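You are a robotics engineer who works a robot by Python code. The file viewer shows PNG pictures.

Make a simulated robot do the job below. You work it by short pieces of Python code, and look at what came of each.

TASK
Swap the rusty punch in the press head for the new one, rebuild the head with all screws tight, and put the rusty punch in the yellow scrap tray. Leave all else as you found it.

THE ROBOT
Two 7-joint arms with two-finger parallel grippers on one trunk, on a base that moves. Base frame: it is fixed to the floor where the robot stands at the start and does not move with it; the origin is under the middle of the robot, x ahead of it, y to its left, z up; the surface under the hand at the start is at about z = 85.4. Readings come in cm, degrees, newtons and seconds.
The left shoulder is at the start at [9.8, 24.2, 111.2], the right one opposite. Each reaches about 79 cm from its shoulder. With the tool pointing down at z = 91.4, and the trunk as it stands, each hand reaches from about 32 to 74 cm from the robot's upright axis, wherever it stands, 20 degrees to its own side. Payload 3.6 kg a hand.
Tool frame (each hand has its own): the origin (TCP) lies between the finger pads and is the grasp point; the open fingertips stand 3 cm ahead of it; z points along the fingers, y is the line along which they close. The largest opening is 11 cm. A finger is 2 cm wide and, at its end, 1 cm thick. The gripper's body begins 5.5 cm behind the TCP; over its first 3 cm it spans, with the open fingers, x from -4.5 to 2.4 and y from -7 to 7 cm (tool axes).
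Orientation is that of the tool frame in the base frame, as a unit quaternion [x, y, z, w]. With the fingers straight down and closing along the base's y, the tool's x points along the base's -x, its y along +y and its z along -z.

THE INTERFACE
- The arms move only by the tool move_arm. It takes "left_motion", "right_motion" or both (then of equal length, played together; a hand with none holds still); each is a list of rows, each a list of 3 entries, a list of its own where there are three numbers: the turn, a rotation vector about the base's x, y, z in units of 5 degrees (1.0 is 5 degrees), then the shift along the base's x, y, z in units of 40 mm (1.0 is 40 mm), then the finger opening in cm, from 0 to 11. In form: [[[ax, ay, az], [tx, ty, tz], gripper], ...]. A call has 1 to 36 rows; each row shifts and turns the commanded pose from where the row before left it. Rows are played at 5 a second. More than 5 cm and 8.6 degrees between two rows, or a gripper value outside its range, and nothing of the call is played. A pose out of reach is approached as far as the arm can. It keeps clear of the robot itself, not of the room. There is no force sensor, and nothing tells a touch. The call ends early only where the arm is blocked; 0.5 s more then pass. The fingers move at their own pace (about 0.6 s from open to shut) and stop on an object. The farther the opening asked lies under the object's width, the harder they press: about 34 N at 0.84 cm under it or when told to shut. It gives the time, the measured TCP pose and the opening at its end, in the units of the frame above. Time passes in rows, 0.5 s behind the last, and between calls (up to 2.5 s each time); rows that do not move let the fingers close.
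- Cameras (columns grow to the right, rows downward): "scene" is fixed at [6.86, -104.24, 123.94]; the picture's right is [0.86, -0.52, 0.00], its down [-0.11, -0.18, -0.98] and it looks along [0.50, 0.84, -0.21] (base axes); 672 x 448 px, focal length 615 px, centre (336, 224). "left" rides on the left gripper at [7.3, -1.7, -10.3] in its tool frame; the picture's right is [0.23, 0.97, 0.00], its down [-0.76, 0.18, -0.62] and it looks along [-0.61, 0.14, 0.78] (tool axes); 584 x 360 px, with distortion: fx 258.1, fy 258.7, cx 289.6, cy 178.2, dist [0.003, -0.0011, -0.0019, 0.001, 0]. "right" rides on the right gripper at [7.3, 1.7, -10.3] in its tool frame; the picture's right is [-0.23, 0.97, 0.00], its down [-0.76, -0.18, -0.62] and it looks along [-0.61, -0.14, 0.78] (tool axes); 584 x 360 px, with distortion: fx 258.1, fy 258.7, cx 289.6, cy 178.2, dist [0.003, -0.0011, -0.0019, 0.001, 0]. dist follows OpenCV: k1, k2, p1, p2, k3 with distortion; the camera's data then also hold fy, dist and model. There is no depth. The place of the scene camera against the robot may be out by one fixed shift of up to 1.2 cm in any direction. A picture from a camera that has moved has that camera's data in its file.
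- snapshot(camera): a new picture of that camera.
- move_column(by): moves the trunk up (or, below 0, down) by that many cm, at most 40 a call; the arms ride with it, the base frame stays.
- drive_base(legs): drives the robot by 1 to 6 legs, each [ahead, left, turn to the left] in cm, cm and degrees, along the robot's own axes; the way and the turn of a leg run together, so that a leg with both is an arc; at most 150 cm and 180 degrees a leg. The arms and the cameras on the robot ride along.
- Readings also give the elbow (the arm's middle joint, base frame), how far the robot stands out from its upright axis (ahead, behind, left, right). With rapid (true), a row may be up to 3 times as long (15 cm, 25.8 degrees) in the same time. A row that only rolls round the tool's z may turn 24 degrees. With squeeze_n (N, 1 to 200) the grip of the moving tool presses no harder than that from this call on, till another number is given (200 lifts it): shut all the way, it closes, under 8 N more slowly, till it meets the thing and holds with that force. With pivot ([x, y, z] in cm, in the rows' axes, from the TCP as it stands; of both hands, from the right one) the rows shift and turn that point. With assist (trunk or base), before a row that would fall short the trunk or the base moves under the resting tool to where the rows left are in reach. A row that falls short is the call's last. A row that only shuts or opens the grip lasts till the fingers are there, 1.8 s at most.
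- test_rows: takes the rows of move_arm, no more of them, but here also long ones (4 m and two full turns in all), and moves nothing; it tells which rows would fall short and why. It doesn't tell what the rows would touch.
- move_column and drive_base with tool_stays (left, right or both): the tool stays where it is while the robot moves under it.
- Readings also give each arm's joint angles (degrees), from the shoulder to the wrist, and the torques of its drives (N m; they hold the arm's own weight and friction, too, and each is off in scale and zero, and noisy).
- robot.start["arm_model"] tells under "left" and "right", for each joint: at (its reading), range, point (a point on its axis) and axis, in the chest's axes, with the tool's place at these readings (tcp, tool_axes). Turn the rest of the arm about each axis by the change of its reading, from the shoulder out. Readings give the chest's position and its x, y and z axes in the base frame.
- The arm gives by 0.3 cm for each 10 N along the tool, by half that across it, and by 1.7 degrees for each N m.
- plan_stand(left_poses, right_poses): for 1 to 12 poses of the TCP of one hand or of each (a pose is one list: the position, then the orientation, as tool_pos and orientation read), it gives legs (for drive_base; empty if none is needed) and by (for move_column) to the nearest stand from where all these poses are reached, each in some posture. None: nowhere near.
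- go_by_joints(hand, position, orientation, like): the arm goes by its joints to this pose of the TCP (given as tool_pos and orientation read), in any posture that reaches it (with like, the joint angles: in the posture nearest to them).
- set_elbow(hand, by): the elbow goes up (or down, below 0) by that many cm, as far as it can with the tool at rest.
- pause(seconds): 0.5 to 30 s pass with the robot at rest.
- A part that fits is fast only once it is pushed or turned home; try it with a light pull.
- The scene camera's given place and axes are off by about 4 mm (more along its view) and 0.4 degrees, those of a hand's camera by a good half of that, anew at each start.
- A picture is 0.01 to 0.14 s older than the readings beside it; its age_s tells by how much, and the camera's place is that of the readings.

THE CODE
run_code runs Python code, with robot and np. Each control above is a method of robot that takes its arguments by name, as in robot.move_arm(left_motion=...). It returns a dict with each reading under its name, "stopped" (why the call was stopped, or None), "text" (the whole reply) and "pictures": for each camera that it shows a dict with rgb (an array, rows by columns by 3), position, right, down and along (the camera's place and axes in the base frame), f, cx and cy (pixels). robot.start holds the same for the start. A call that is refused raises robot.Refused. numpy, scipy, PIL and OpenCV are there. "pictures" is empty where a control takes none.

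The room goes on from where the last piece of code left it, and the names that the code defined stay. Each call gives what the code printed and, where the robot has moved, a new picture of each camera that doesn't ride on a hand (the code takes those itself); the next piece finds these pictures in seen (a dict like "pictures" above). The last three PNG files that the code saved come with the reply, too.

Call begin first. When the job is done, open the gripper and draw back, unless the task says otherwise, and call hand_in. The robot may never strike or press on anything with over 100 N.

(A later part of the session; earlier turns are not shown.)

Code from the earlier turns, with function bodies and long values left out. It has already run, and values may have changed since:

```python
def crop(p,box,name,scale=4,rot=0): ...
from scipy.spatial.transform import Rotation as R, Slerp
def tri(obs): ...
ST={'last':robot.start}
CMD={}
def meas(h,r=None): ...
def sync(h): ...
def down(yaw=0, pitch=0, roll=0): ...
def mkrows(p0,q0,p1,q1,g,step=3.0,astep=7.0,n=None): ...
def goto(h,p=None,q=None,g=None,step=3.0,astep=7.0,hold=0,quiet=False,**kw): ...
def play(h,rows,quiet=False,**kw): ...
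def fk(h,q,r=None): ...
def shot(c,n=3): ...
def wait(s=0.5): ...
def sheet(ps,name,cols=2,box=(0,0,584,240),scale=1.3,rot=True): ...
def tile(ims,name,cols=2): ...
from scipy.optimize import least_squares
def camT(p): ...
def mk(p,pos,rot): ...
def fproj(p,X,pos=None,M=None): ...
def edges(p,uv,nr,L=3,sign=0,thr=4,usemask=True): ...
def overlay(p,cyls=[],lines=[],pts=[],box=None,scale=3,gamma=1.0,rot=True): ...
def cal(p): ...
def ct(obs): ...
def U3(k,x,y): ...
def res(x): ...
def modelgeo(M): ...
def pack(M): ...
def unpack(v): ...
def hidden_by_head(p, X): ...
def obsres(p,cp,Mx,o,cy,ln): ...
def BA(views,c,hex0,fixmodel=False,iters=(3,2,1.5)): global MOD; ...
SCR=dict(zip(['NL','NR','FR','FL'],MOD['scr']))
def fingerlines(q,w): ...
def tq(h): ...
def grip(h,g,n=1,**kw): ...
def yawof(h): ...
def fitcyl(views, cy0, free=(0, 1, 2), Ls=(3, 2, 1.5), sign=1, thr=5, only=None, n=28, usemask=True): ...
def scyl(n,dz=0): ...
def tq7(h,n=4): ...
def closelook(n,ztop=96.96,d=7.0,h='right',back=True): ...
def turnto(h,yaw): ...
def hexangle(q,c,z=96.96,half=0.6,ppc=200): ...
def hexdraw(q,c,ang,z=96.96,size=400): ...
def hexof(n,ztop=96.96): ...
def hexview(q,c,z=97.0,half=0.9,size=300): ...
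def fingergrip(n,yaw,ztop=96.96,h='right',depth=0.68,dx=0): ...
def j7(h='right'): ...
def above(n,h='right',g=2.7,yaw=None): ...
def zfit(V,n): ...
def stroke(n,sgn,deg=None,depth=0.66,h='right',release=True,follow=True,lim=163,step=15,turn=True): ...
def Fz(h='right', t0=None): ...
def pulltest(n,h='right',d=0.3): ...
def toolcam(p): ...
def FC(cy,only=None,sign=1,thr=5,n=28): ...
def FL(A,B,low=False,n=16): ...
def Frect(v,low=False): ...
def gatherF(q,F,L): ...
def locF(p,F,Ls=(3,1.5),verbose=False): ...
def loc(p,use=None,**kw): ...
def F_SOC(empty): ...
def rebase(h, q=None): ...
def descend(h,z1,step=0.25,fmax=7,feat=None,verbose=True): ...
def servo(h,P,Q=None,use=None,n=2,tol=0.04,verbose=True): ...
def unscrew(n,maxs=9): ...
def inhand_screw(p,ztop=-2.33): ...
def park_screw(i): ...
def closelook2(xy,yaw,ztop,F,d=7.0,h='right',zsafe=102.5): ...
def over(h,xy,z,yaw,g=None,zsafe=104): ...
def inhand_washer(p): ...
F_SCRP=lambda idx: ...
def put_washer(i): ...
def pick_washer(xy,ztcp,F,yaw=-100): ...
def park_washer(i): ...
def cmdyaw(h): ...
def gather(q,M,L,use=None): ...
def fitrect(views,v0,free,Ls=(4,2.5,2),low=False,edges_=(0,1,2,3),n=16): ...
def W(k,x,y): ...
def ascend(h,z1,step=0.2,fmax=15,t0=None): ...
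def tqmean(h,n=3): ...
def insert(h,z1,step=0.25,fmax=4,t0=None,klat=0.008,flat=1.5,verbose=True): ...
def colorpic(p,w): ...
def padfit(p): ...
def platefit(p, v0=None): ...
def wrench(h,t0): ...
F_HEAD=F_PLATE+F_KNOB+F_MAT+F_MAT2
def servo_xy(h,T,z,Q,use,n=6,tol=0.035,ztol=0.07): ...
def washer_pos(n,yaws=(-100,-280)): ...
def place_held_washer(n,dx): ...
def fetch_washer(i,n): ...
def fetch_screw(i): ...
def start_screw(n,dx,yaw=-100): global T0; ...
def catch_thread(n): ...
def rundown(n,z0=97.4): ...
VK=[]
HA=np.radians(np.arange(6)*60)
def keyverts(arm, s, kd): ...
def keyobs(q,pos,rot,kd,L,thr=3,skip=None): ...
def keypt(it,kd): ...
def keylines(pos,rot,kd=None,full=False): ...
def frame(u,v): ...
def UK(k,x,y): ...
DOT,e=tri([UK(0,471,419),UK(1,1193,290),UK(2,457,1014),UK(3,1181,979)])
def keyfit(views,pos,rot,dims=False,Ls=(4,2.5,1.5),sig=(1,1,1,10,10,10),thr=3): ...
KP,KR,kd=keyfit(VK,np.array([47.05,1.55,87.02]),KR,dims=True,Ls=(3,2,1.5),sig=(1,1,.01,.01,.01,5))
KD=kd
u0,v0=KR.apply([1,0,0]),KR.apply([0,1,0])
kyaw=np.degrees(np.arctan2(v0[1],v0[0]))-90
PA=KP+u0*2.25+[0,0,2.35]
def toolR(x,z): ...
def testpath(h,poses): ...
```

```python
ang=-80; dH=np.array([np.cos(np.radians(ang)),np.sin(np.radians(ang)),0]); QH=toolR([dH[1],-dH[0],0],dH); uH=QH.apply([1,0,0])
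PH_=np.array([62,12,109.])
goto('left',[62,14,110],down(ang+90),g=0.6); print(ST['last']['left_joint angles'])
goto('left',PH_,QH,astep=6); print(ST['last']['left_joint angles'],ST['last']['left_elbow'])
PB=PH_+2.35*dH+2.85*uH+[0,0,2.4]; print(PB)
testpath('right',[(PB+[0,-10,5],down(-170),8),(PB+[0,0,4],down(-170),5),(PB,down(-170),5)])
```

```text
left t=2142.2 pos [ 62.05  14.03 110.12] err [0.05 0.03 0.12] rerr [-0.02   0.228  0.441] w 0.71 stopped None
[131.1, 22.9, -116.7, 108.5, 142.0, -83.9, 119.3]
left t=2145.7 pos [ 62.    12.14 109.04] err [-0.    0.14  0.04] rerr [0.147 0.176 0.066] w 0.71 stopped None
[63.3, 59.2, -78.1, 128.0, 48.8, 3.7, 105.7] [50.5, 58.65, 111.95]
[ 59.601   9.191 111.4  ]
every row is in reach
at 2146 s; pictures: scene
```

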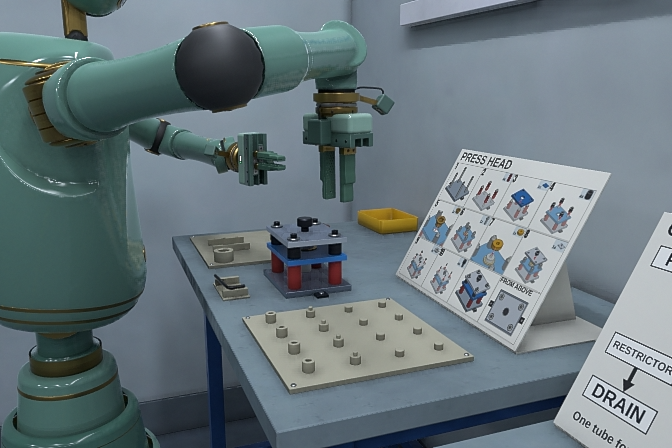

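```python
goto('left',[62,14,110],down(ang+90),astep=6); print(ST['last']['left_joint angles'])
ang=-112; dH=np.array([np.cos(np.radians(ang)),np.sin(np.radians(ang)),0]); QH=toolR([dH[1],-dH[0],0],dH); uH=QH.apply([1,0,0])
PH_=np.array([63,10,109.])
goto('left',[63,12,110],down(ang+90)); print(ST['last']['left_joint angles'])
goto('left',PH_,QH,astep=6); print(ST['last']['left_joint angles'],ST['last']['left_elbow'])
PB=PH_+2.35*dH+2.85*uH+[0,0,2.4]; YB=ang-90; print(PB,YB)
testpath('right',[(PB+[-2,-10,5],down(YB),8),(PB+[0,0,4],down(YB),5),(PB,down(YB),5)])
goto('right',PB+[-2,-10,5],down(YB),g=2.2); goto('right',PB+[0,0,4],step=2); wait()
pl=shot('left');pr=shot('right'); sheet([pl,pr],'a.png')
```

```text
left t=2149.2 pos [ 61.83  13.95 110.11] err [-0.17 -0.05  0.11] rerr [-0.03   0.342  0.212] w 0.71 stopped None
[133.7, 21.7, -119.8, 108.6, 143.3, -80.8, 116.3]
left t=2150.5 pos [ 62.96  11.82 110.02] err [-0.04 -0.18  0.02] rerr [ 0.2    0.428 -0.013] w 0.71 stopped None
[126.2, 20.6, -111.9, 103.3, 141.5, -89.0, 89.5]
left t=2154.0 pos [ 62.98   9.99 109.07] err [-0.02 -0.01  0.07] rerr [ 0.174  0.049 -0.254] w 0.71 stopped None
[55.4, 41.0, -56.0, 100.5, 161.1, -62.3, 27.7] [53.36, 50.97, 106.37]
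[ 59.477   8.889 111.4  ] -202
every row is in reach
right t=2156.0 pos [ 57.38  -1.1  116.5 ] err [-0.097  0.011  0.1  ] rerr [-0.537 -0.362  0.212] w 2.25 stopped None
right t=2157.6 pos [ 59.33   8.87 115.46] err [-0.147 -0.019  0.06 ] rerr [-0.403 -0.272  0.324] w 2.25 stopped None
at 2158 s; pictures: scene, a.png
```

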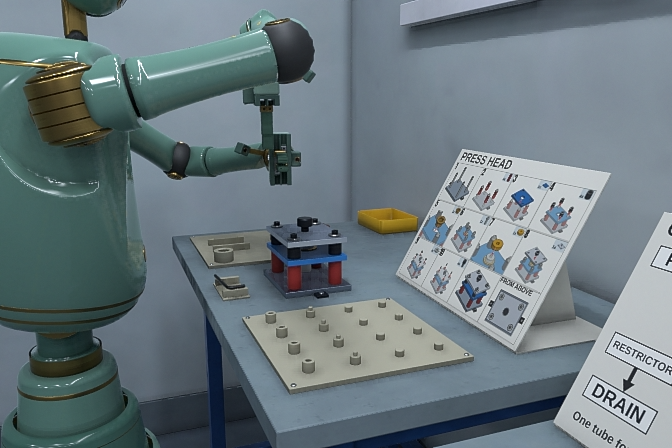

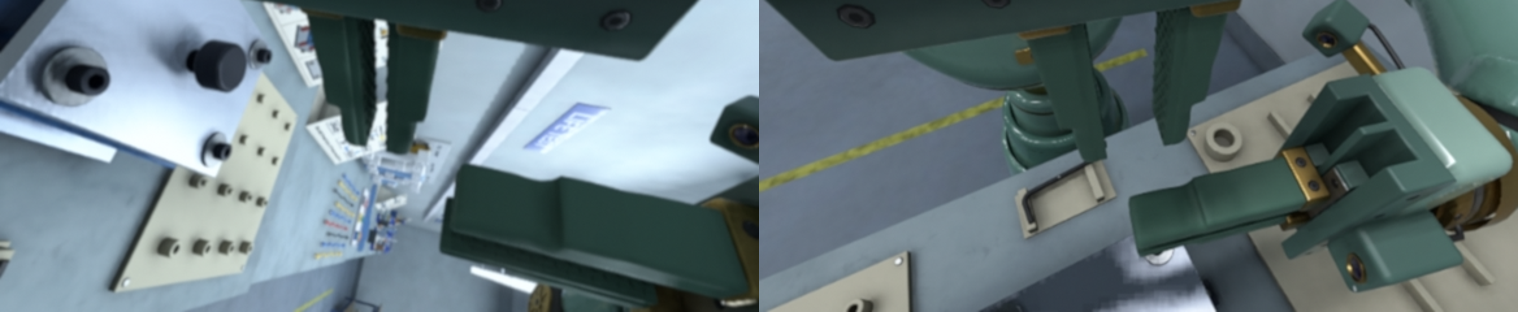

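```python
t0=tqmean('right',2)
for i in range(4):
    goto('right',CMD['right'][0]+[0,0,-1],step=1,quiet=True); print(meas('right')[0],Fz('right',t0).round(1))
pl=shot('left');pr=shot('right'); sheet([pl,pr],'a.png'); crop(shot('scene'),(220,70,340,210),'b.png',6)
goto('right',PB+[0,0,5],step=2,quiet=True); goto('right',PB+[-2,-22,5],quiet=True)
goto('left',[63,12,110],down(ang+90),astep=6); print(ST['last']['left_joint angles'])
```

```text
[ 59.31   8.97 114.31] [-0.3 -0.5  0.4]
[ 59.41   9.05 113.37] [ 0.3  0.3 -1.1]
[ 59.26   9.14 112.33] [ 0.2 -0.4 -0. ]
[ 59.35   8.98 111.32] [-0.5 -0.5  0.9]
left t=2168.0 pos [ 62.97  12.   110.12] err [-0.03 -0.    0.12] rerr [0.403 0.272 0.212] w 0.71 stopped None
[114.8, 23.7, -96.5, 103.6, 139.5, -105.7, 101.6]
at 2168 s; pictures: scene, a.png, b.png
```

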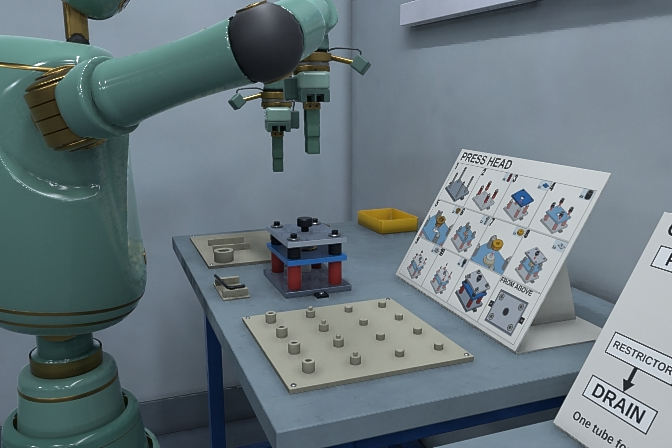

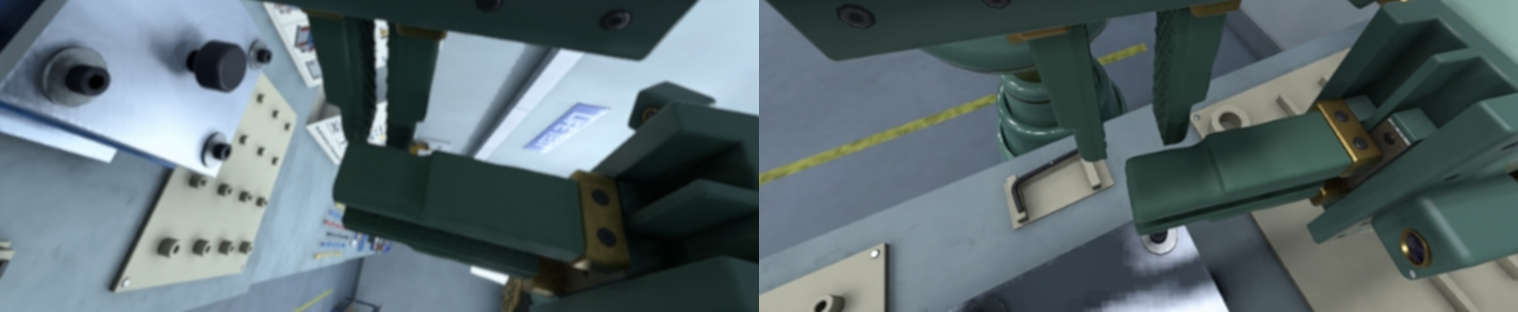

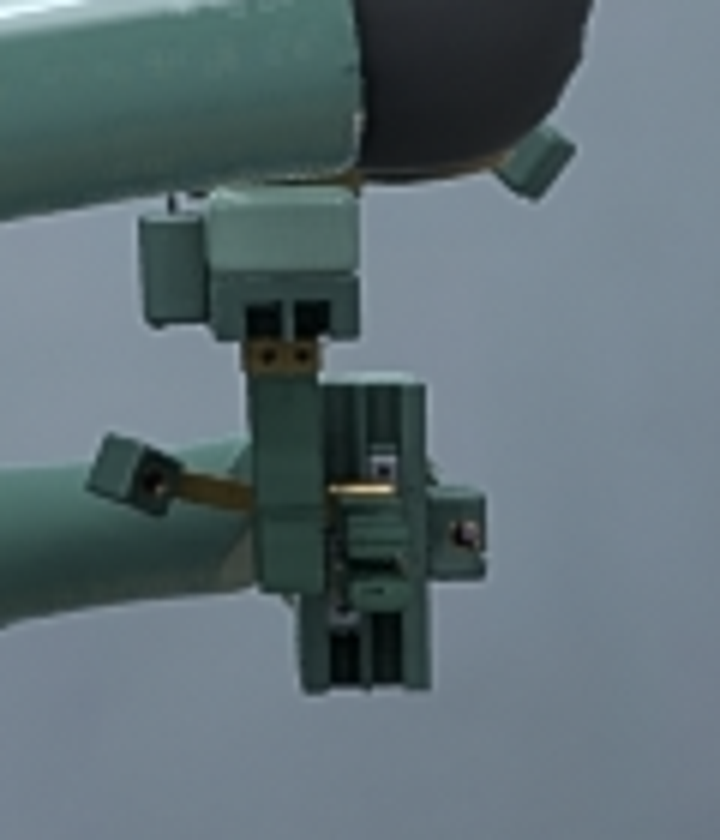

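```python
goto('right',[56,-24,112],down(-170),quiet=True)
turnto('left',kyaw)
PA=KP+u0*2.25+[0,0,2.35]
goto('left',PA+[0,0,15],down(kyaw),g=2.4,quiet=True); goto('left',PA+[0,0,4],step=2,quiet=True); wait()
q=loc(shot('left'),F_HEAD); rebase('left',q)
kp,kr,_=keyfit([q],KP,KR,sig=(1,1,.01,.01,.01,5)); print(kp-KP,(kr*KR.inv()).as_rotvec(degrees=True))
ims=[overlay(q,[],keylines(KP,KR),box=(190,0,390,170),scale=3.5,gamma=.7)]
goto('left',PA+[0,0,1.3],step=1,quiet=True); wait()
q,e=servo_xy('left',PA[:2],PA[2]+1.2,down(kyaw),F_HEAD,n=2,tol=0.06); print(e)
ok=descend('left',PA[2],step=0.4,fmax=3); assert ok
grip('left',1.2,quiet=True); grip('left',0,squeeze_n=15); wait(1); print(ST['last']['left_width'])
q=loc(shot('left'),F_HEAD); QPICK=q['tool']; print(QPICK[0]-PA); ims.append(overlay(q,[],keylines(KP,KR),box=(190,0,390,170),scale=3.5,gamma=.7))
goto('left',CMD['left'][0]+[0,0,1],step=0.25); wait(2)
q=loc(shot('left'),F_HEAD); ims.append(overlay(q,[],keylines(KP+[0,0,1],KR),box=(190,0,390,170),scale=3.5,gamma=.7)); print(ST['last']['left_width'])
tile(ims,'a.png',2); crop(shot('scene',4),(200,250,265,310),'b.png',12)
```

```text
keyfit n [38] med 0.26 sd [0.01 0.03 0.01 0.01 0.01 0.12]
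[-0.026 -0.048 -0.001] [-0.     0.     0.086]
[ 0.037 -0.012 -0.03 ]
   90.14 90.07 [-0.2, 0.1, 0.1]
   89.74 89.8 [-0.0, 0.6, 1.2]
   89.37 89.44 [0.2, 0.4, 0.2]
left t=2182.5 pos [47.36  3.7  89.39] err [ 0.134 -0.037  0.02 ] rerr [0.048 0.15  0.002] w 0.63 stopped None
0.63
[ 0.141 -0.048  0.029]
left t=2184.6 pos [47.19  3.55 90.32] err [-0.036 -0.187 -0.05 ] rerr [0.048 0.15  0.164] w 0.63 stopped None
0.63
at 2187 s; pictures: scene, a.png, b.png
```

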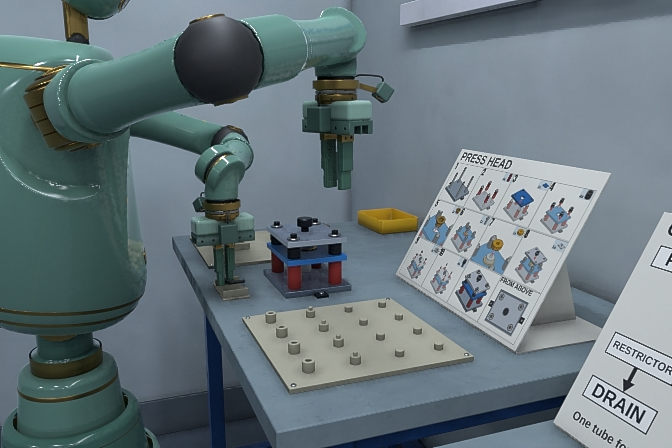

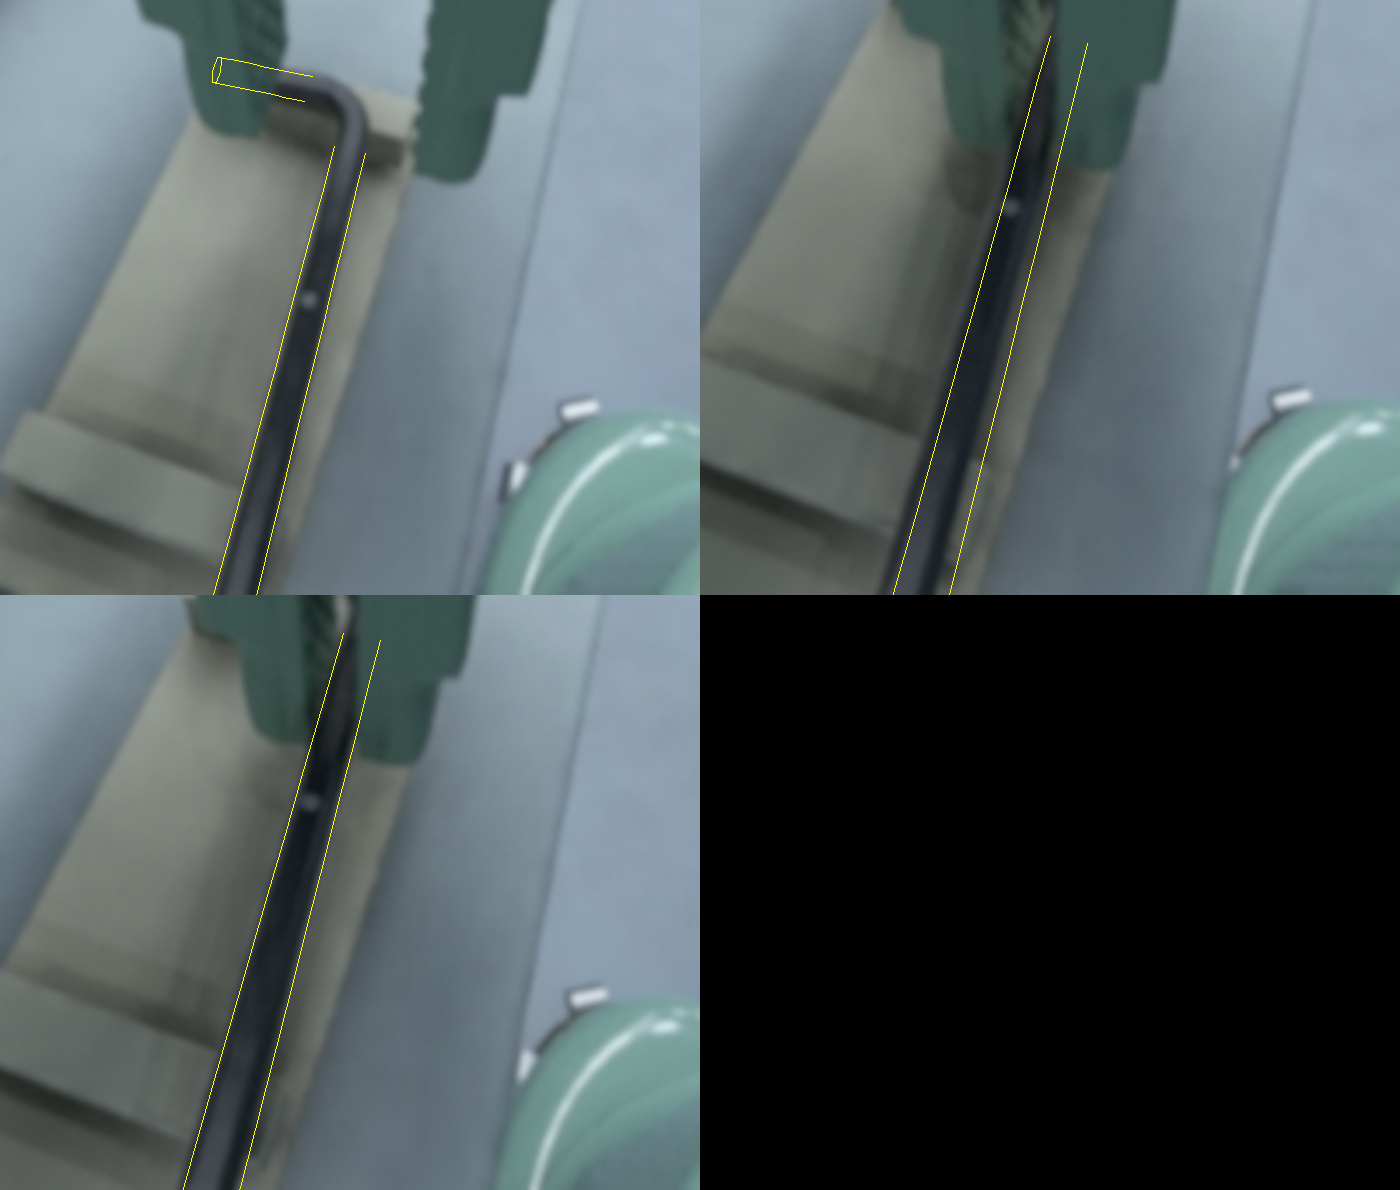

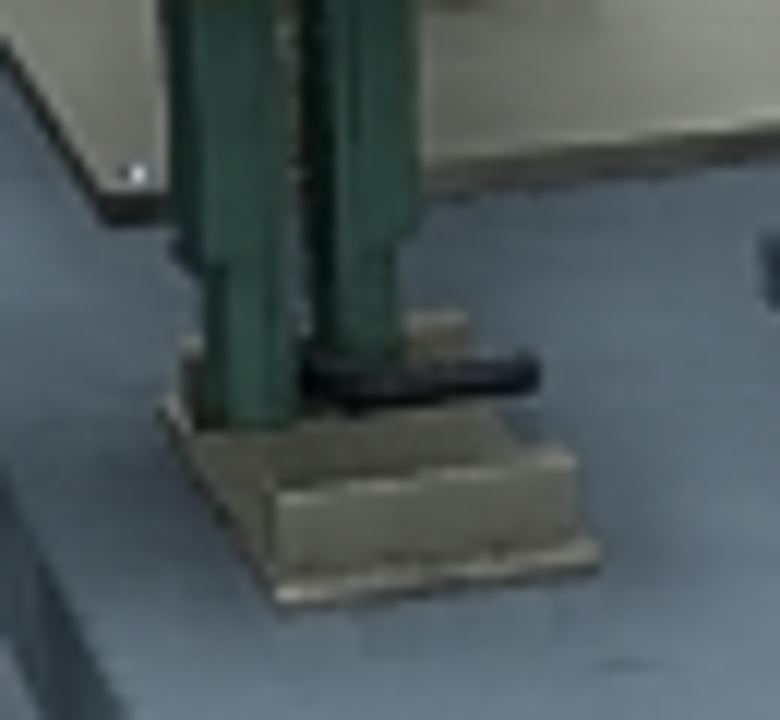

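```python
goto('left',[*CMD['left'][0][:2],104],step=2,quiet=True); goto('left',[55,10,108],step=2,quiet=True)
goto('left',[63,12,110],down(ang+90),astep=6,quiet=True); print(ST['last']['left_width'])
goto('left',PH_,QH,astep=5); print(ST['last']['left_joint angles'],ST['last']['left_width'])
KA=(np.array([-2.25,0,2.36]),frame([1,0,0],[0,1,0]))   # key in the left tool's frame
def keyw(tool,K): return tool[0]+tool[1].apply(K[0]),tool[1]*K[1]
VT=[]
for P,Q in [([61,-3,113],down(-250,25)),([59,-1,116],down(YB))]:
    if len(VT)==0: turnto('right',-250)
    goto('right',P,Q,g=2.4,quiet=True); wait(); VT.append(loc(shot('right',4),F_HEAD))
ql=loc(shot('left',4),F_HEAD); VT.append(ql); kp,kr=keyw(ql['tool'],KA); print(kp,kr.as_matrix())
tile([overlay(q,[],keylines(kp,kr),scale=1.4,gamma=.8) for q in VT],'a.png',2)
crop(shot('scene',4),(240,130,320,210),'b.png',10)
```

```text
0.63
left t=2197.0 pos [ 63.16   9.94 109.01] err [ 0.16 -0.06  0.01] rerr [-0.113  0.27   0.223] w 0.63 stopped None
[49.1, 36.8, -45.6, 100.8, 153.9, -67.4, 36.2] 0.63
[ 64.324   6.88  108.999] [[-0.928 -0.004 -0.372]
 [ 0.372 -0.001 -0.928]
 [ 0.003 -1.     0.003]]
at 2203 s; pictures: scene, a.png, b.png
```

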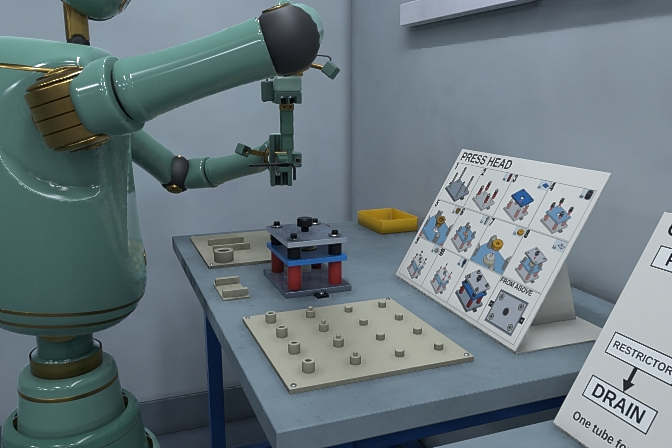

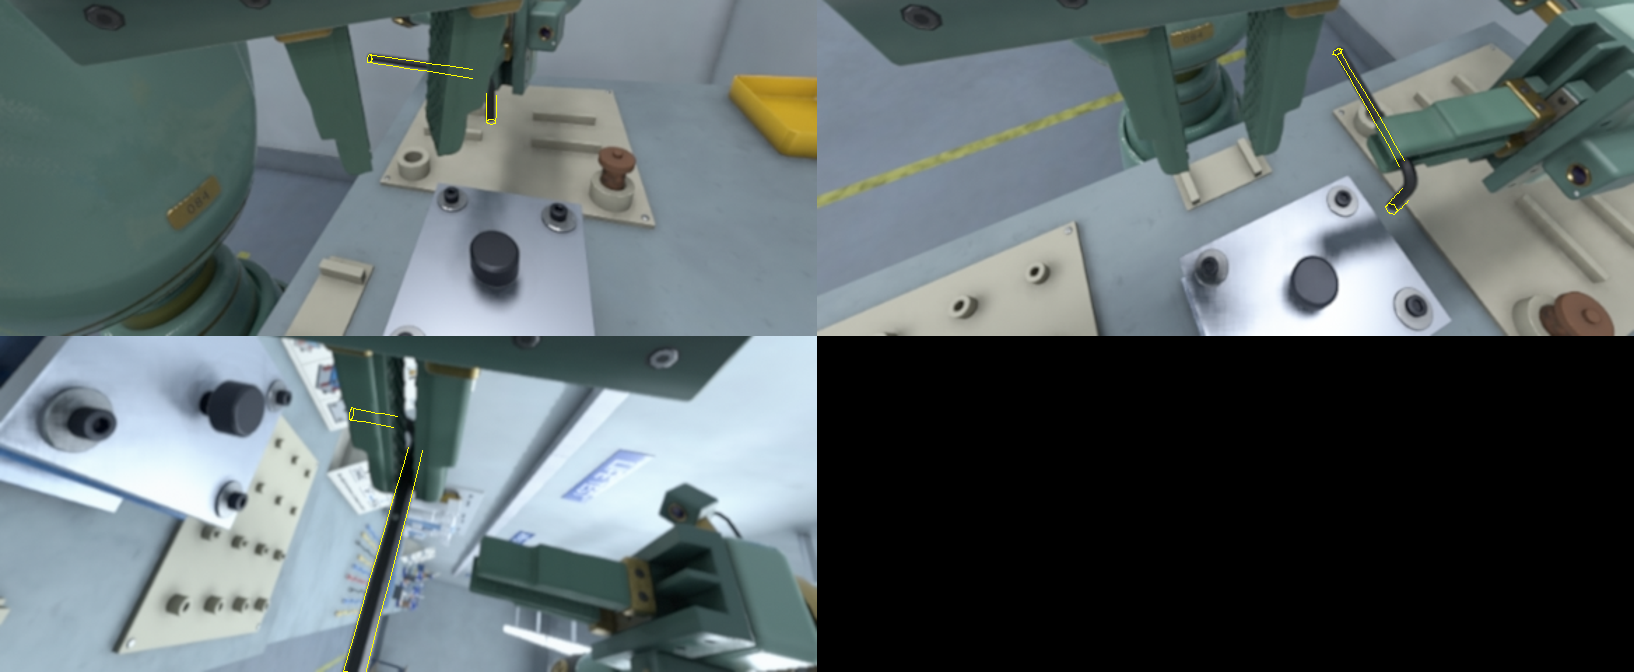

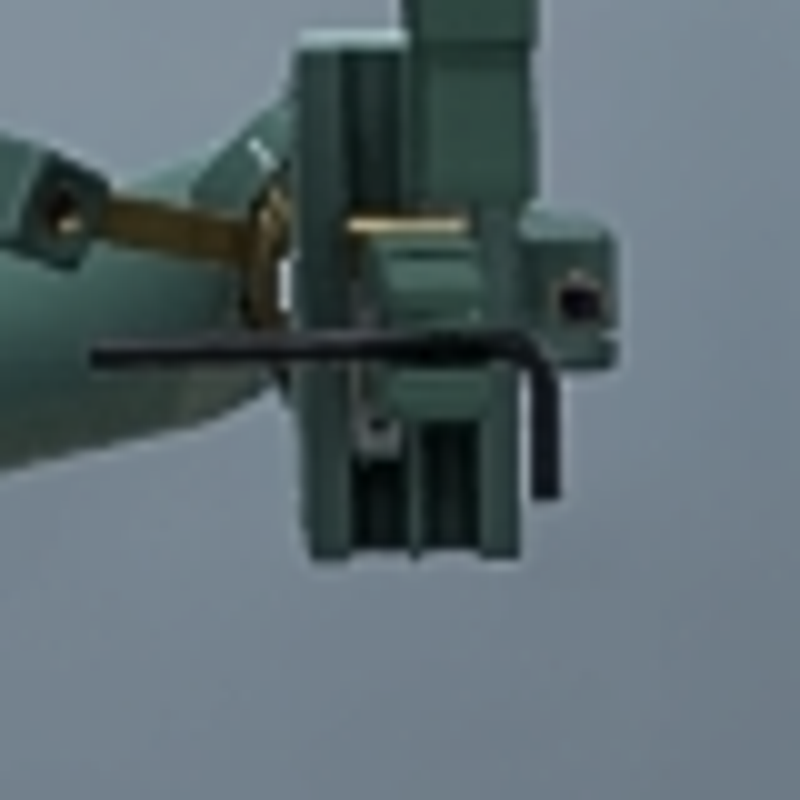

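```python
kp,kr,_=keyfit(VT,kp,kr,sig=(.15,.15,.15,3,1,1),Ls=(3,2)); print(kp,kr.as_matrix())
uk,vk=kr.apply([1,0,0]),kr.apply([0,1,0])
RB=5.15
QB=toolR(-uk,vk); PB=kp+uk*RB-vk*2.4; print(PB,(QB*down(YB).inv()).as_rotvec(degrees=True))
rebase('right',VT[1])
goto('right',PB+[0,0,4.5],QB,step=2,quiet=True); goto('right',PB+[0,0,1.5],step=1,quiet=True); wait()
q,e=servo_xy('right',PB[:2],PB[2]+1.5,QB,F_HEAD,n=2,tol=0.06); print(e)
ok=descend('right',PB[2],step=0.5,fmax=3); assert ok
q,e=servo_xy('right',PB[:2],PB[2],QB,F_HEAD,n=3,tol=0.05); print(e)
tile([overlay(q,[],keylines(kp,kr),box=(180,0,400,180),scale=3.3,gamma=.7),overlay(loc(shot('left'),F_HEAD),[],keylines(kp,kr),box=(180,0,400,180),scale=3.3,gamma=.7)],'a.png',2)
crop(shot('scene',4),(240,130,320,210),'b.png',10)
```

```text
keyfit n [39, 47, 24] med 0.31 sd [0.01 0.03 0.01 0.61 0.24 0.13]
[ 64.246   6.994 109.071] [[-0.926  0.006 -0.378]
 [ 0.378  0.006 -0.926]
 [-0.003 -1.    -0.008]]
[ 59.463   8.925 111.453] [ 0.337 -0.349 -0.197]
[ 0.082 -0.003 -0.068]
   112.38 112.48 [-0.1, -0.1, 0.1]
   111.88 112.02 [-0.0, -0.1, -0.0]
   111.45 111.52 [-0.0, -0.4, -0.1]
[-0.005  0.045  0.047]
at 2211 s; pictures: scene, a.png, b.png
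```

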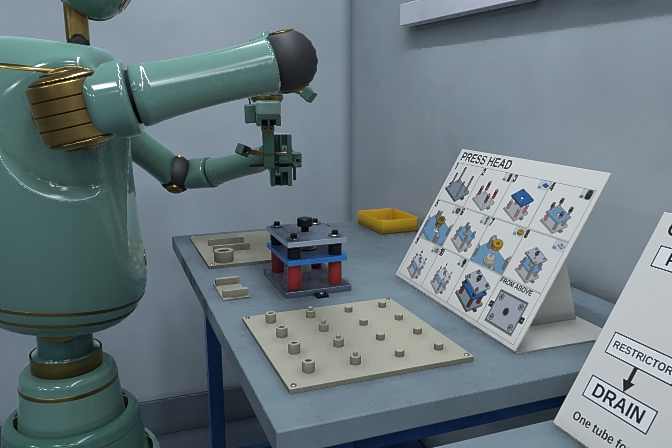

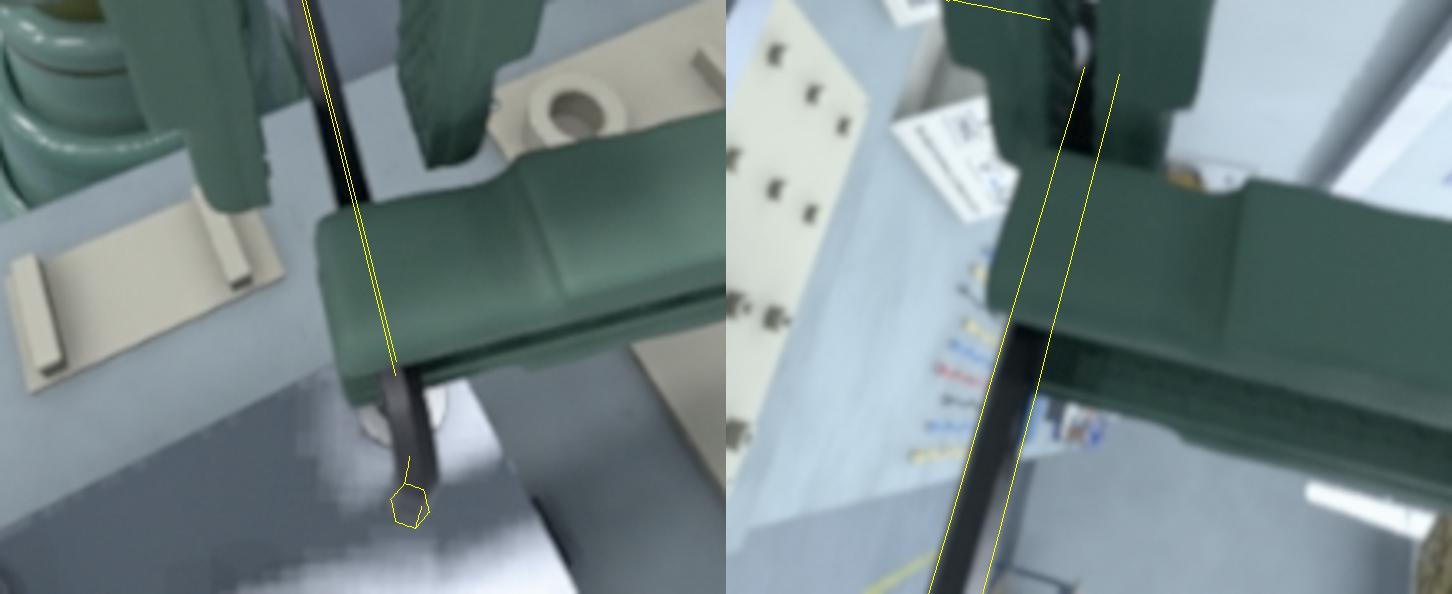

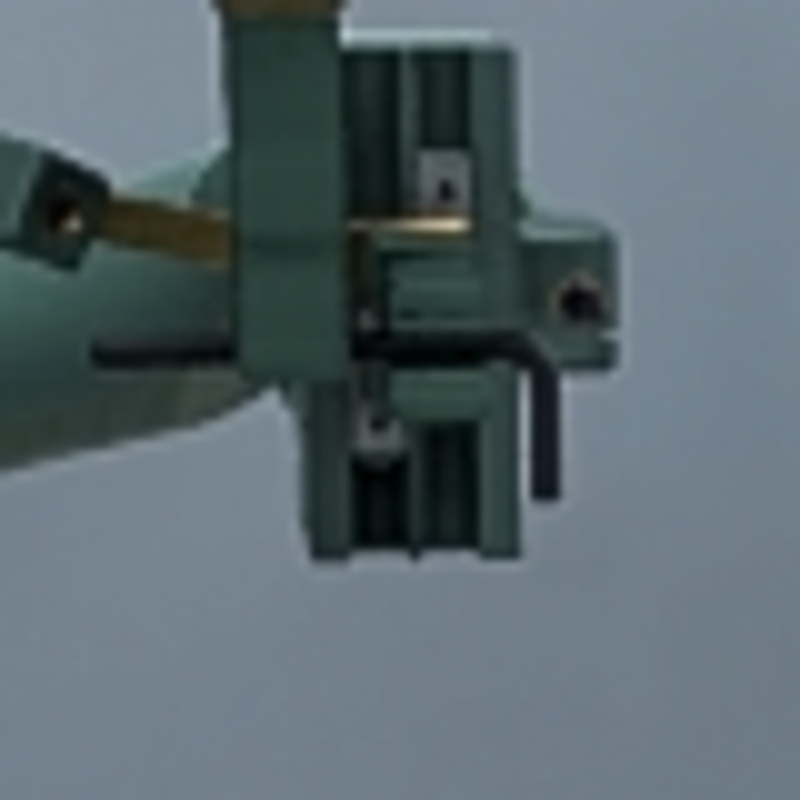

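```python
t0=tqmean('right',2)
grip('right',1.0,quiet=True); grip('right',0,squeeze_n=200); wait(); print(Fz('right',t0))
w=ST['last']['right_width']; assert 0.35<w<0.8
HO=dict(L=(CMD['left'][0].copy(),CMD['left'][1]),Lm=loc(shot('left'),F_HEAD)['tool'],R=loc(shot('right'),F_HEAD)['tool'])
grip('left',2.2); wait()
goto('left',CMD['left'][0]-dH*2,step=0.7,quiet=True); goto('left',CMD['left'][0]-dH*3,step=1.5); wait()
qr=loc(shot('right',4),F_HEAD); ql=loc(shot('left',4),F_HEAD); print(ST['last']['right_width'],ST['last']['left_joint angles'])
KB=(np.array([RB,0,2.4]),frame([-1,0,0],[0,0,1]))
kp,kr=keyw(qr['tool'],KB)
tile([overlay(qr,[],keylines(kp,kr,full=True),scale=1.4,gamma=.7),overlay(ql,[],keylines(kp,kr),scale=1.4,gamma=.7)],'a.png',2)
crop(shot('scene',4),(240,130,320,210),'b.png',10)
```

```text
right t=2212.9 pos [ 59.52   9.1  111.54] err [0.062 0.13  0.04 ] rerr [0.007 0.005 0.128] w 0.46 stopped None
[-1.332  0.133  0.838]
left t=2214.2 pos [ 63.18   9.94 108.81] err [ 0.18 -0.06 -0.19] rerr [-0.033  0.254  0.238] w 2.23 stopped None
left t=2216.9 pos [ 65.02  14.64 108.81] err [ 0.147  0.004 -0.19 ] rerr [-0.033  0.254  0.238] w 2.23 stopped None
0.46 [43.9, 37.6, -35.1, 97.9, 156.9, -79.9, 41.4]
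at 2217 s; pictures: scene, a.png, b.png
```

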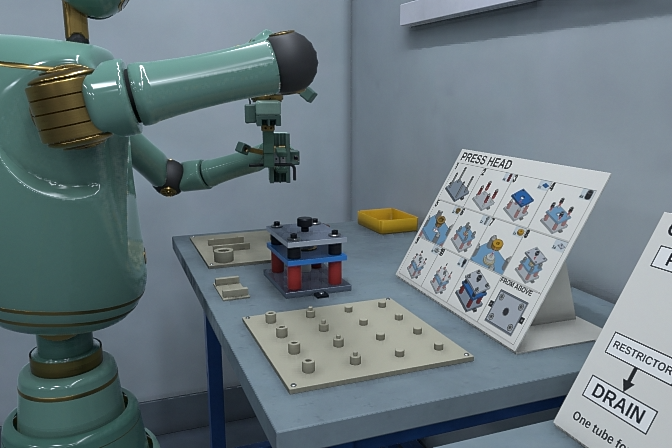

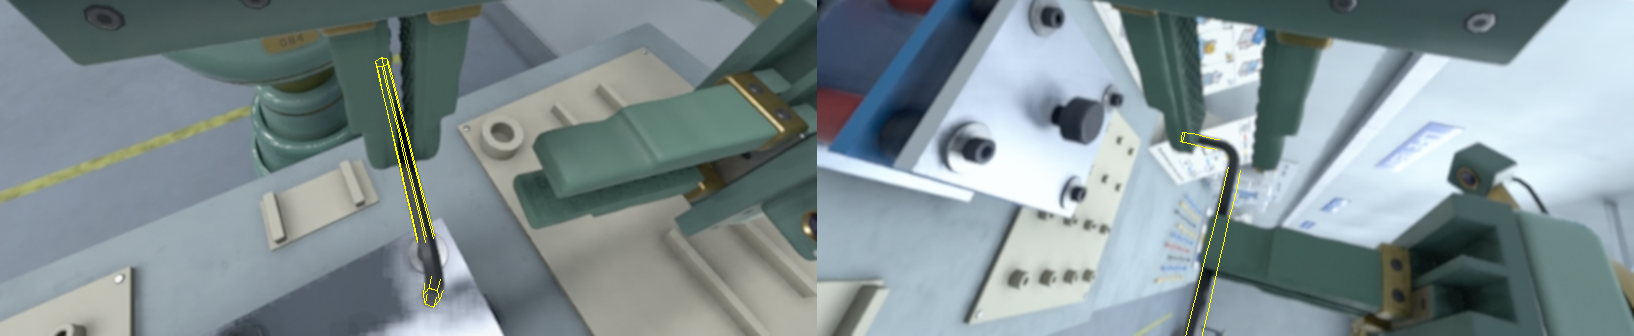

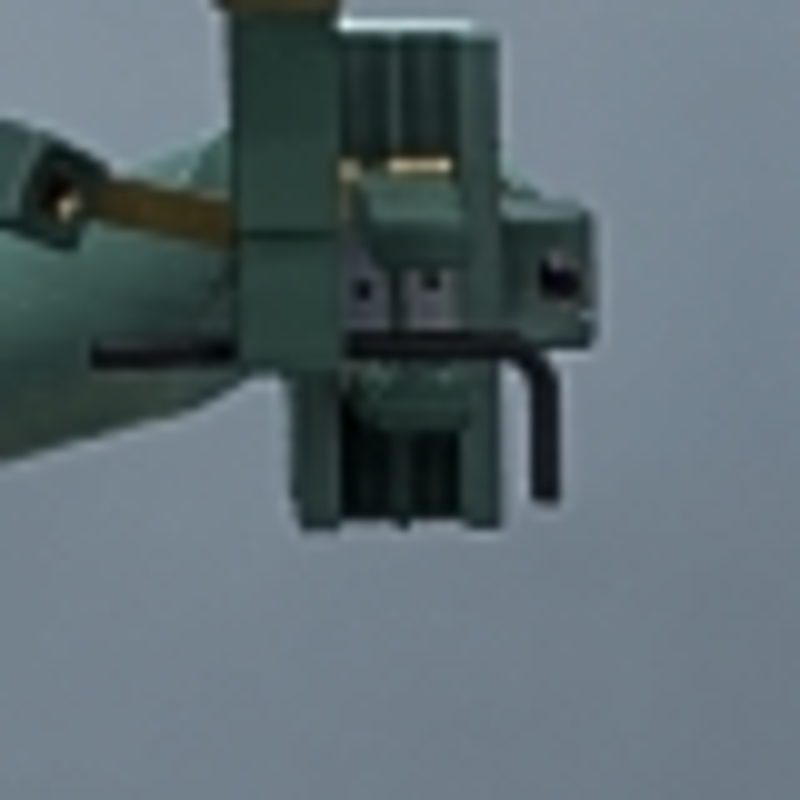

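```python
goto('left',CMD['left'][0]-dH*2.5+[0,0,0.5],g=8); print(ST['last']['left_joint angles'],ST['last']['left_elbow'])
def tipw(tool,K=None):
    kp,kr=keyw(tool,K or KB); return kp+kr.apply([0,KD['L2'],0])
def tool_for_tip(T,Q,K=None):
    K=K or KB; return np.array(T)-Q.apply(K[0]+K[1].apply([0,KD['L2'],0]))
def intool(q,tool):
    cp,cr=camT(q); z=mk(q,tool[1].inv().apply(cp-tool[0]),tool[1].inv()*cr); return z
TT=np.array([62.5,7.0,104.5]); KV=[]; pairs=[]
for yaw in (-202,-157,-112,-67,-22):
    goto('right',tool_for_tip(TT,down(yaw)),down(yaw),quiet=True); wait()
    qr=loc(shot('right',4),F_HEAD); ql=loc(shot('left',4),F_HEAD); pairs.append((qr,ql)); print(qr['n'],ql['n'])
    KV+=[intool(ql,qr['tool'])]
KV+=[intool(pairs[0][0],pairs[0][0]['tool']),intool(pairs[2][0],pairs[2][0]['tool'])]
kp,kr,kd=keyfit(KV,*KB,sig=(.2,.1,.2,3,1,2),Ls=(3,2,1.5),dims=True); print(kp,kr.as_matrix(),kd,kp+kr.apply([0,kd['L2'],0]))
def around(q,X,w=60,h=50):
    u,v=fproj(q,X)[0]; return (int(u-w),int(v-h),int(u+w),int(v+h))
tile([overlay(q,[],keylines(kp,kr,kd),box=around(q,kp+[0,0,1.5]),scale=3.2,gamma=.7) for q in KV],'a.png',4)
```

```text
left t=2218.2 pos [ 66.01  16.89 109.32] err [ 0.2   -0.064 -0.18 ] rerr [-0.018  0.334  0.318] w 8.0 stopped None
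[42.8, 38.1, -30.6, 96.4, 158.9, -85.4, 44.4] [50.46, 50.94, 101.88]
57 87
85 89
75 88
76 88
114 89
keyfit n [34, 33, 27, 27, 42, 32, 32] med 0.49 sd [0.01 0.01 0.01 0.3  0.24 0.14]
[ 5.17  -0.035  2.519] [[-1.     0.     0.003]
 [ 0.003  0.023  1.   ]
 [ 0.     1.    -0.023]] {'L1': np.float64(9.123009212208556), 'L2': np.float64(3.225279416615414), 'R': np.float64(0.3039906881879048)} [5.171 0.038 5.743]
at 2229 s; pictures: scene, a.png
```

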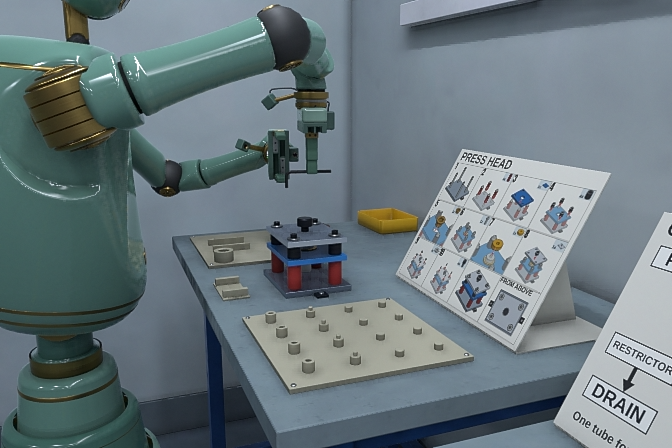

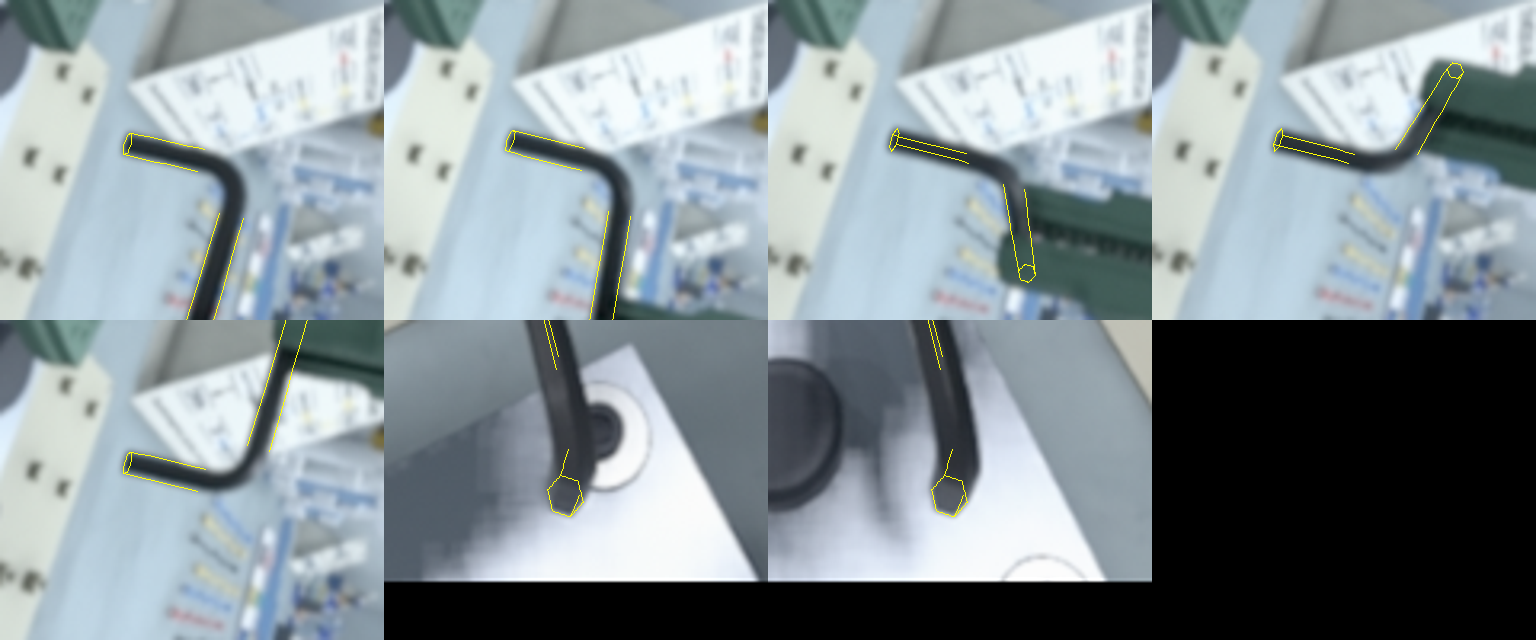

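```python
KD=kd; KB=(kp,kr); TIP=kp+kr.apply([0,KD['L2'],0])
goto('right',tool_for_tip([60,-4,104.5],down(-40)),down(-40),quiet=True)
goto('left',[66,22,112],down(ang+90),g=3,astep=6); goto('left',[66,36,112],quiet=True); print(ST['last']['left_joint angles'],ST['last']['left_elbow'])
def keyQ(yaw):
    # tool orientation that puts the short arm upright, long arm pointing along yaw
    a=np.radians(yaw); return frame([np.cos(a),np.sin(a),0],[0,0,-1])*KB[1].inv()
def wrench_at(h,t0,off,t=None):
    r=ST['last']; p,M,ax,pts=fk(h,r[h+'_joint angles']); p=p+M@off
    J=np.array([np.r_[np.cross(ax[i],p-pts[i])/100,ax[i]] for i in range(7)])
    dt=(np.array(r[h+'_joint torques']) if t is None else t)-t0; w=1/np.array([.4,.4,.25,.25,.06,.06,.04])
    A=np.vstack([J*w[:,None],np.diag([1/30,1/30,1/30,1/.3,1/.3,1/2.])]); return -np.linalg.lstsq(A,np.r_[dt*w,np.zeros(6)],rcond=None)[0]
def screwfeat(excl=None): return [FC(scyl(n)) for n in SCR if n!=excl]
def servo_tip(T,yaw,F,n=6,tol=0.03,ztol=0.07):
    Q=keyQ(yaw)
    for i in range(n+1):
        q=loc(shot('right',2),F); rebase('right',q); e=np.array(T)-tipw(q['tool']); er=(Q*q['tool'][1].inv()).as_rotvec(degrees=True)
        if i==n or (np.abs(e[:2]).max()<tol and abs(e[2])<ztol and np.abs(er).max()<0.6): break
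        assert np.linalg.norm(e)<1.2
        k=0.9 if i==0 else 0.6; dr=R.from_rotvec(er*k*0.7,degrees=True); off=q['tool'][1].apply(TIP)
        d=e*k+off-dr.apply(off)
        play('right',[[list(er*k*0.7/5),list(d/4),0]],quiet=True); wait()
    return q,-e,-er
def keyview(q,n,scale=5):
    kp,kr=keyw(q['tool'],KB)
    return overlay(q,[scyl(n)],keylines(kp,kr)[8:14],box=(240,0,340,100),scale=scale,gamma=.6)
HEXA={'NR':50.6,'FL':57.5,'FR':14.5,'NL':0.3}
n='NR'; yaw=HEXA[n]-90
goto('right',tool_for_tip([*SCR[n],101],keyQ(yaw)),keyQ(yaw),quiet=True); goto('right',tool_for_tip([*SCR[n],98.2],keyQ(yaw)),step=1,quiet=True); wait()
q,e,er=servo_tip([*SCR[n],97.5],yaw,F_HEAD+screwfeat(n)); print(e,er,q['n'],ST['last']['right_joint angles'])
print(fitcyl([q],scyl(n),free=(0,1),Ls=(2,1.5))[0][:2]-SCR[n])
tile([keyview(q,n),overlay(q,box=(240,0,340,100),scale=5,gamma=.6),overlay(q,scale=0.85,box=(0,0,584,300))],'a.png',3)
crop(shot('scene',4),(270,195,350,265),'b.png',10)
```

```text
left t=2233.8 pos [ 66.04  22.05 111.85] err [ 0.04  0.05 -0.15] rerr [ 0.    -0.     0.099] w 2.97 stopped None
[98.4, 63.5, -73.0, 115.4, 148.8, -134.6, 92.7] [51.63, 59.43, 122.43]
[-0.03   0.001 -0.033] [-0.116 -0.238 -0.093] 106 [111.3, 27.0, -106.8, 100.2, -107.7, 94.8, -110.1]
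[-0.036 -0.   ]
at 2244 s; pictures: scene, a.png, b.png
```

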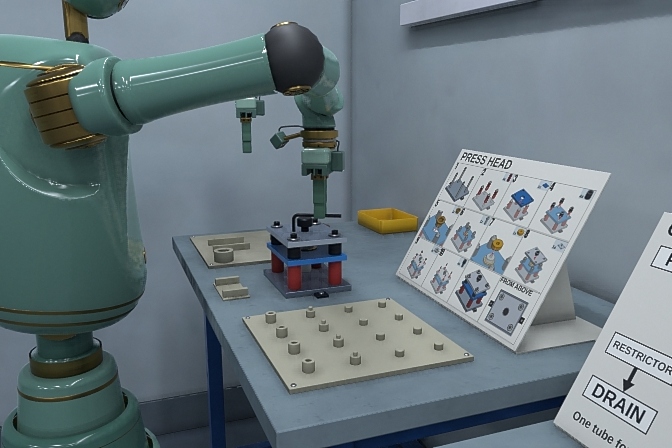

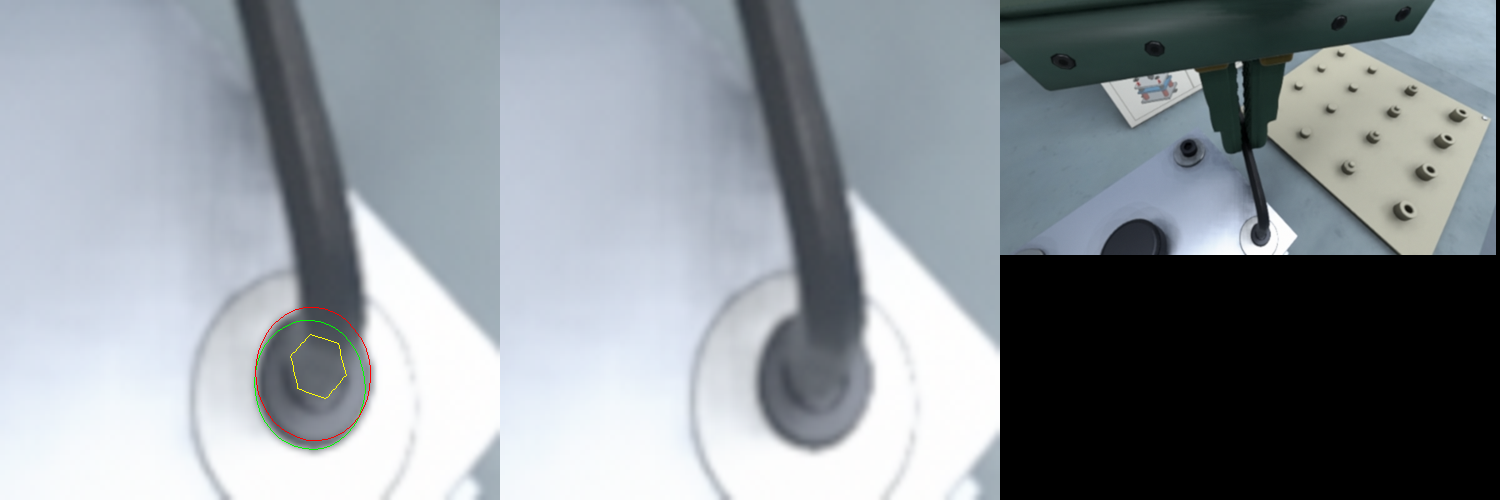

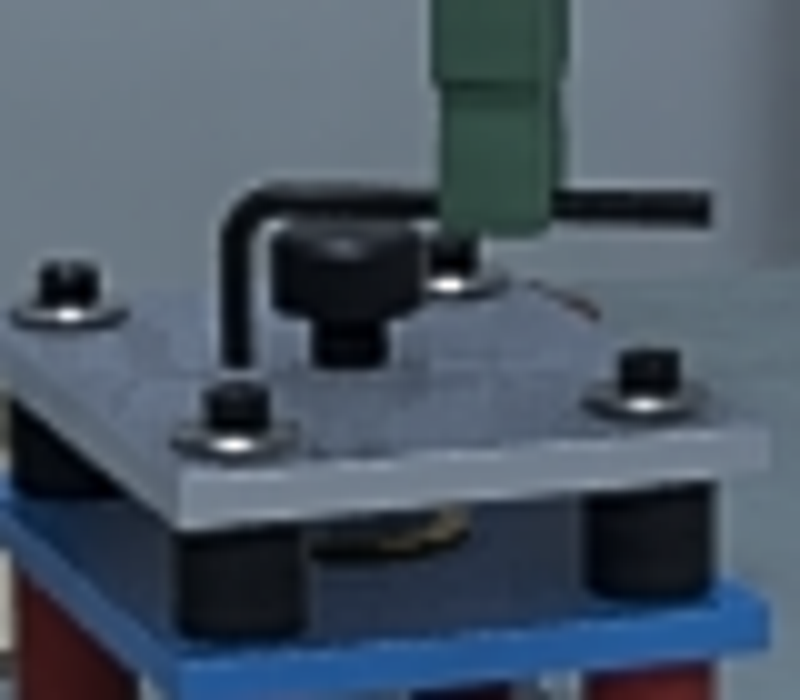

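```python
import inspect
print(CMD['right'], meas('right'))
```

```text
[array([ 63.131,  -5.516, 103.234]), Rotation.from_matrix(array([[-0.77 ,  0.638, -0.01 ],
                            [ 0.638,  0.77 , -0.02 ],
                            [-0.005, -0.021, -1.   ]])), 0] (array([ 63.03,  -5.45, 103.19]), Rotation.from_matrix(array([[-0.77 ,  0.638, -0.011],
                            [ 0.638,  0.77 , -0.019],
                            [-0.004, -0.022, -1.   ]])))
at 2244 s; pictures: none, as the robot has not moved
```

```python
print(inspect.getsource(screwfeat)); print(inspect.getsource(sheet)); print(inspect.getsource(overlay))
q,e,er=servo_tip(np.r_[SCR['NR'][:2],97.5],-39.4,F_HEAD); print(e,er)
im=keyview(q,'NR')
print(type(im))
```

```text
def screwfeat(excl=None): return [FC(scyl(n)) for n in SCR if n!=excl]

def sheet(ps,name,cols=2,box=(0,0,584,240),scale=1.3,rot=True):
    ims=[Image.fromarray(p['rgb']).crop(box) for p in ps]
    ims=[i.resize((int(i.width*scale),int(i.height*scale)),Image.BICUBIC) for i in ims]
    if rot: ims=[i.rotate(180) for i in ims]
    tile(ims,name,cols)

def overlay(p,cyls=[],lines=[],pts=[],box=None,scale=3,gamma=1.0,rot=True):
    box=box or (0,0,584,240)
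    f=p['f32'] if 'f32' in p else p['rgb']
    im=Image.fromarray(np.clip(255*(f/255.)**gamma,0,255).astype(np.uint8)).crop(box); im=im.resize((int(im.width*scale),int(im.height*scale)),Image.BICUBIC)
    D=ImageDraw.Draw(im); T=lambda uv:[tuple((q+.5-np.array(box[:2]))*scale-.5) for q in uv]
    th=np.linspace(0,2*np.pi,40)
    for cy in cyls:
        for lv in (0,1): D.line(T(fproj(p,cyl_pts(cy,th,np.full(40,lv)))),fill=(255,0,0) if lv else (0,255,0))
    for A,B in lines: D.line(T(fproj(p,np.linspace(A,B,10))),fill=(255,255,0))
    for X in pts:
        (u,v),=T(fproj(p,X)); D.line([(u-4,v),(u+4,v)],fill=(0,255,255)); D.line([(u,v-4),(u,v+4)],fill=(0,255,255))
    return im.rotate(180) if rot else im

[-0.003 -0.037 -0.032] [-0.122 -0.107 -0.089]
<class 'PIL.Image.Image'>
at 2250 s; pictures: scene
```

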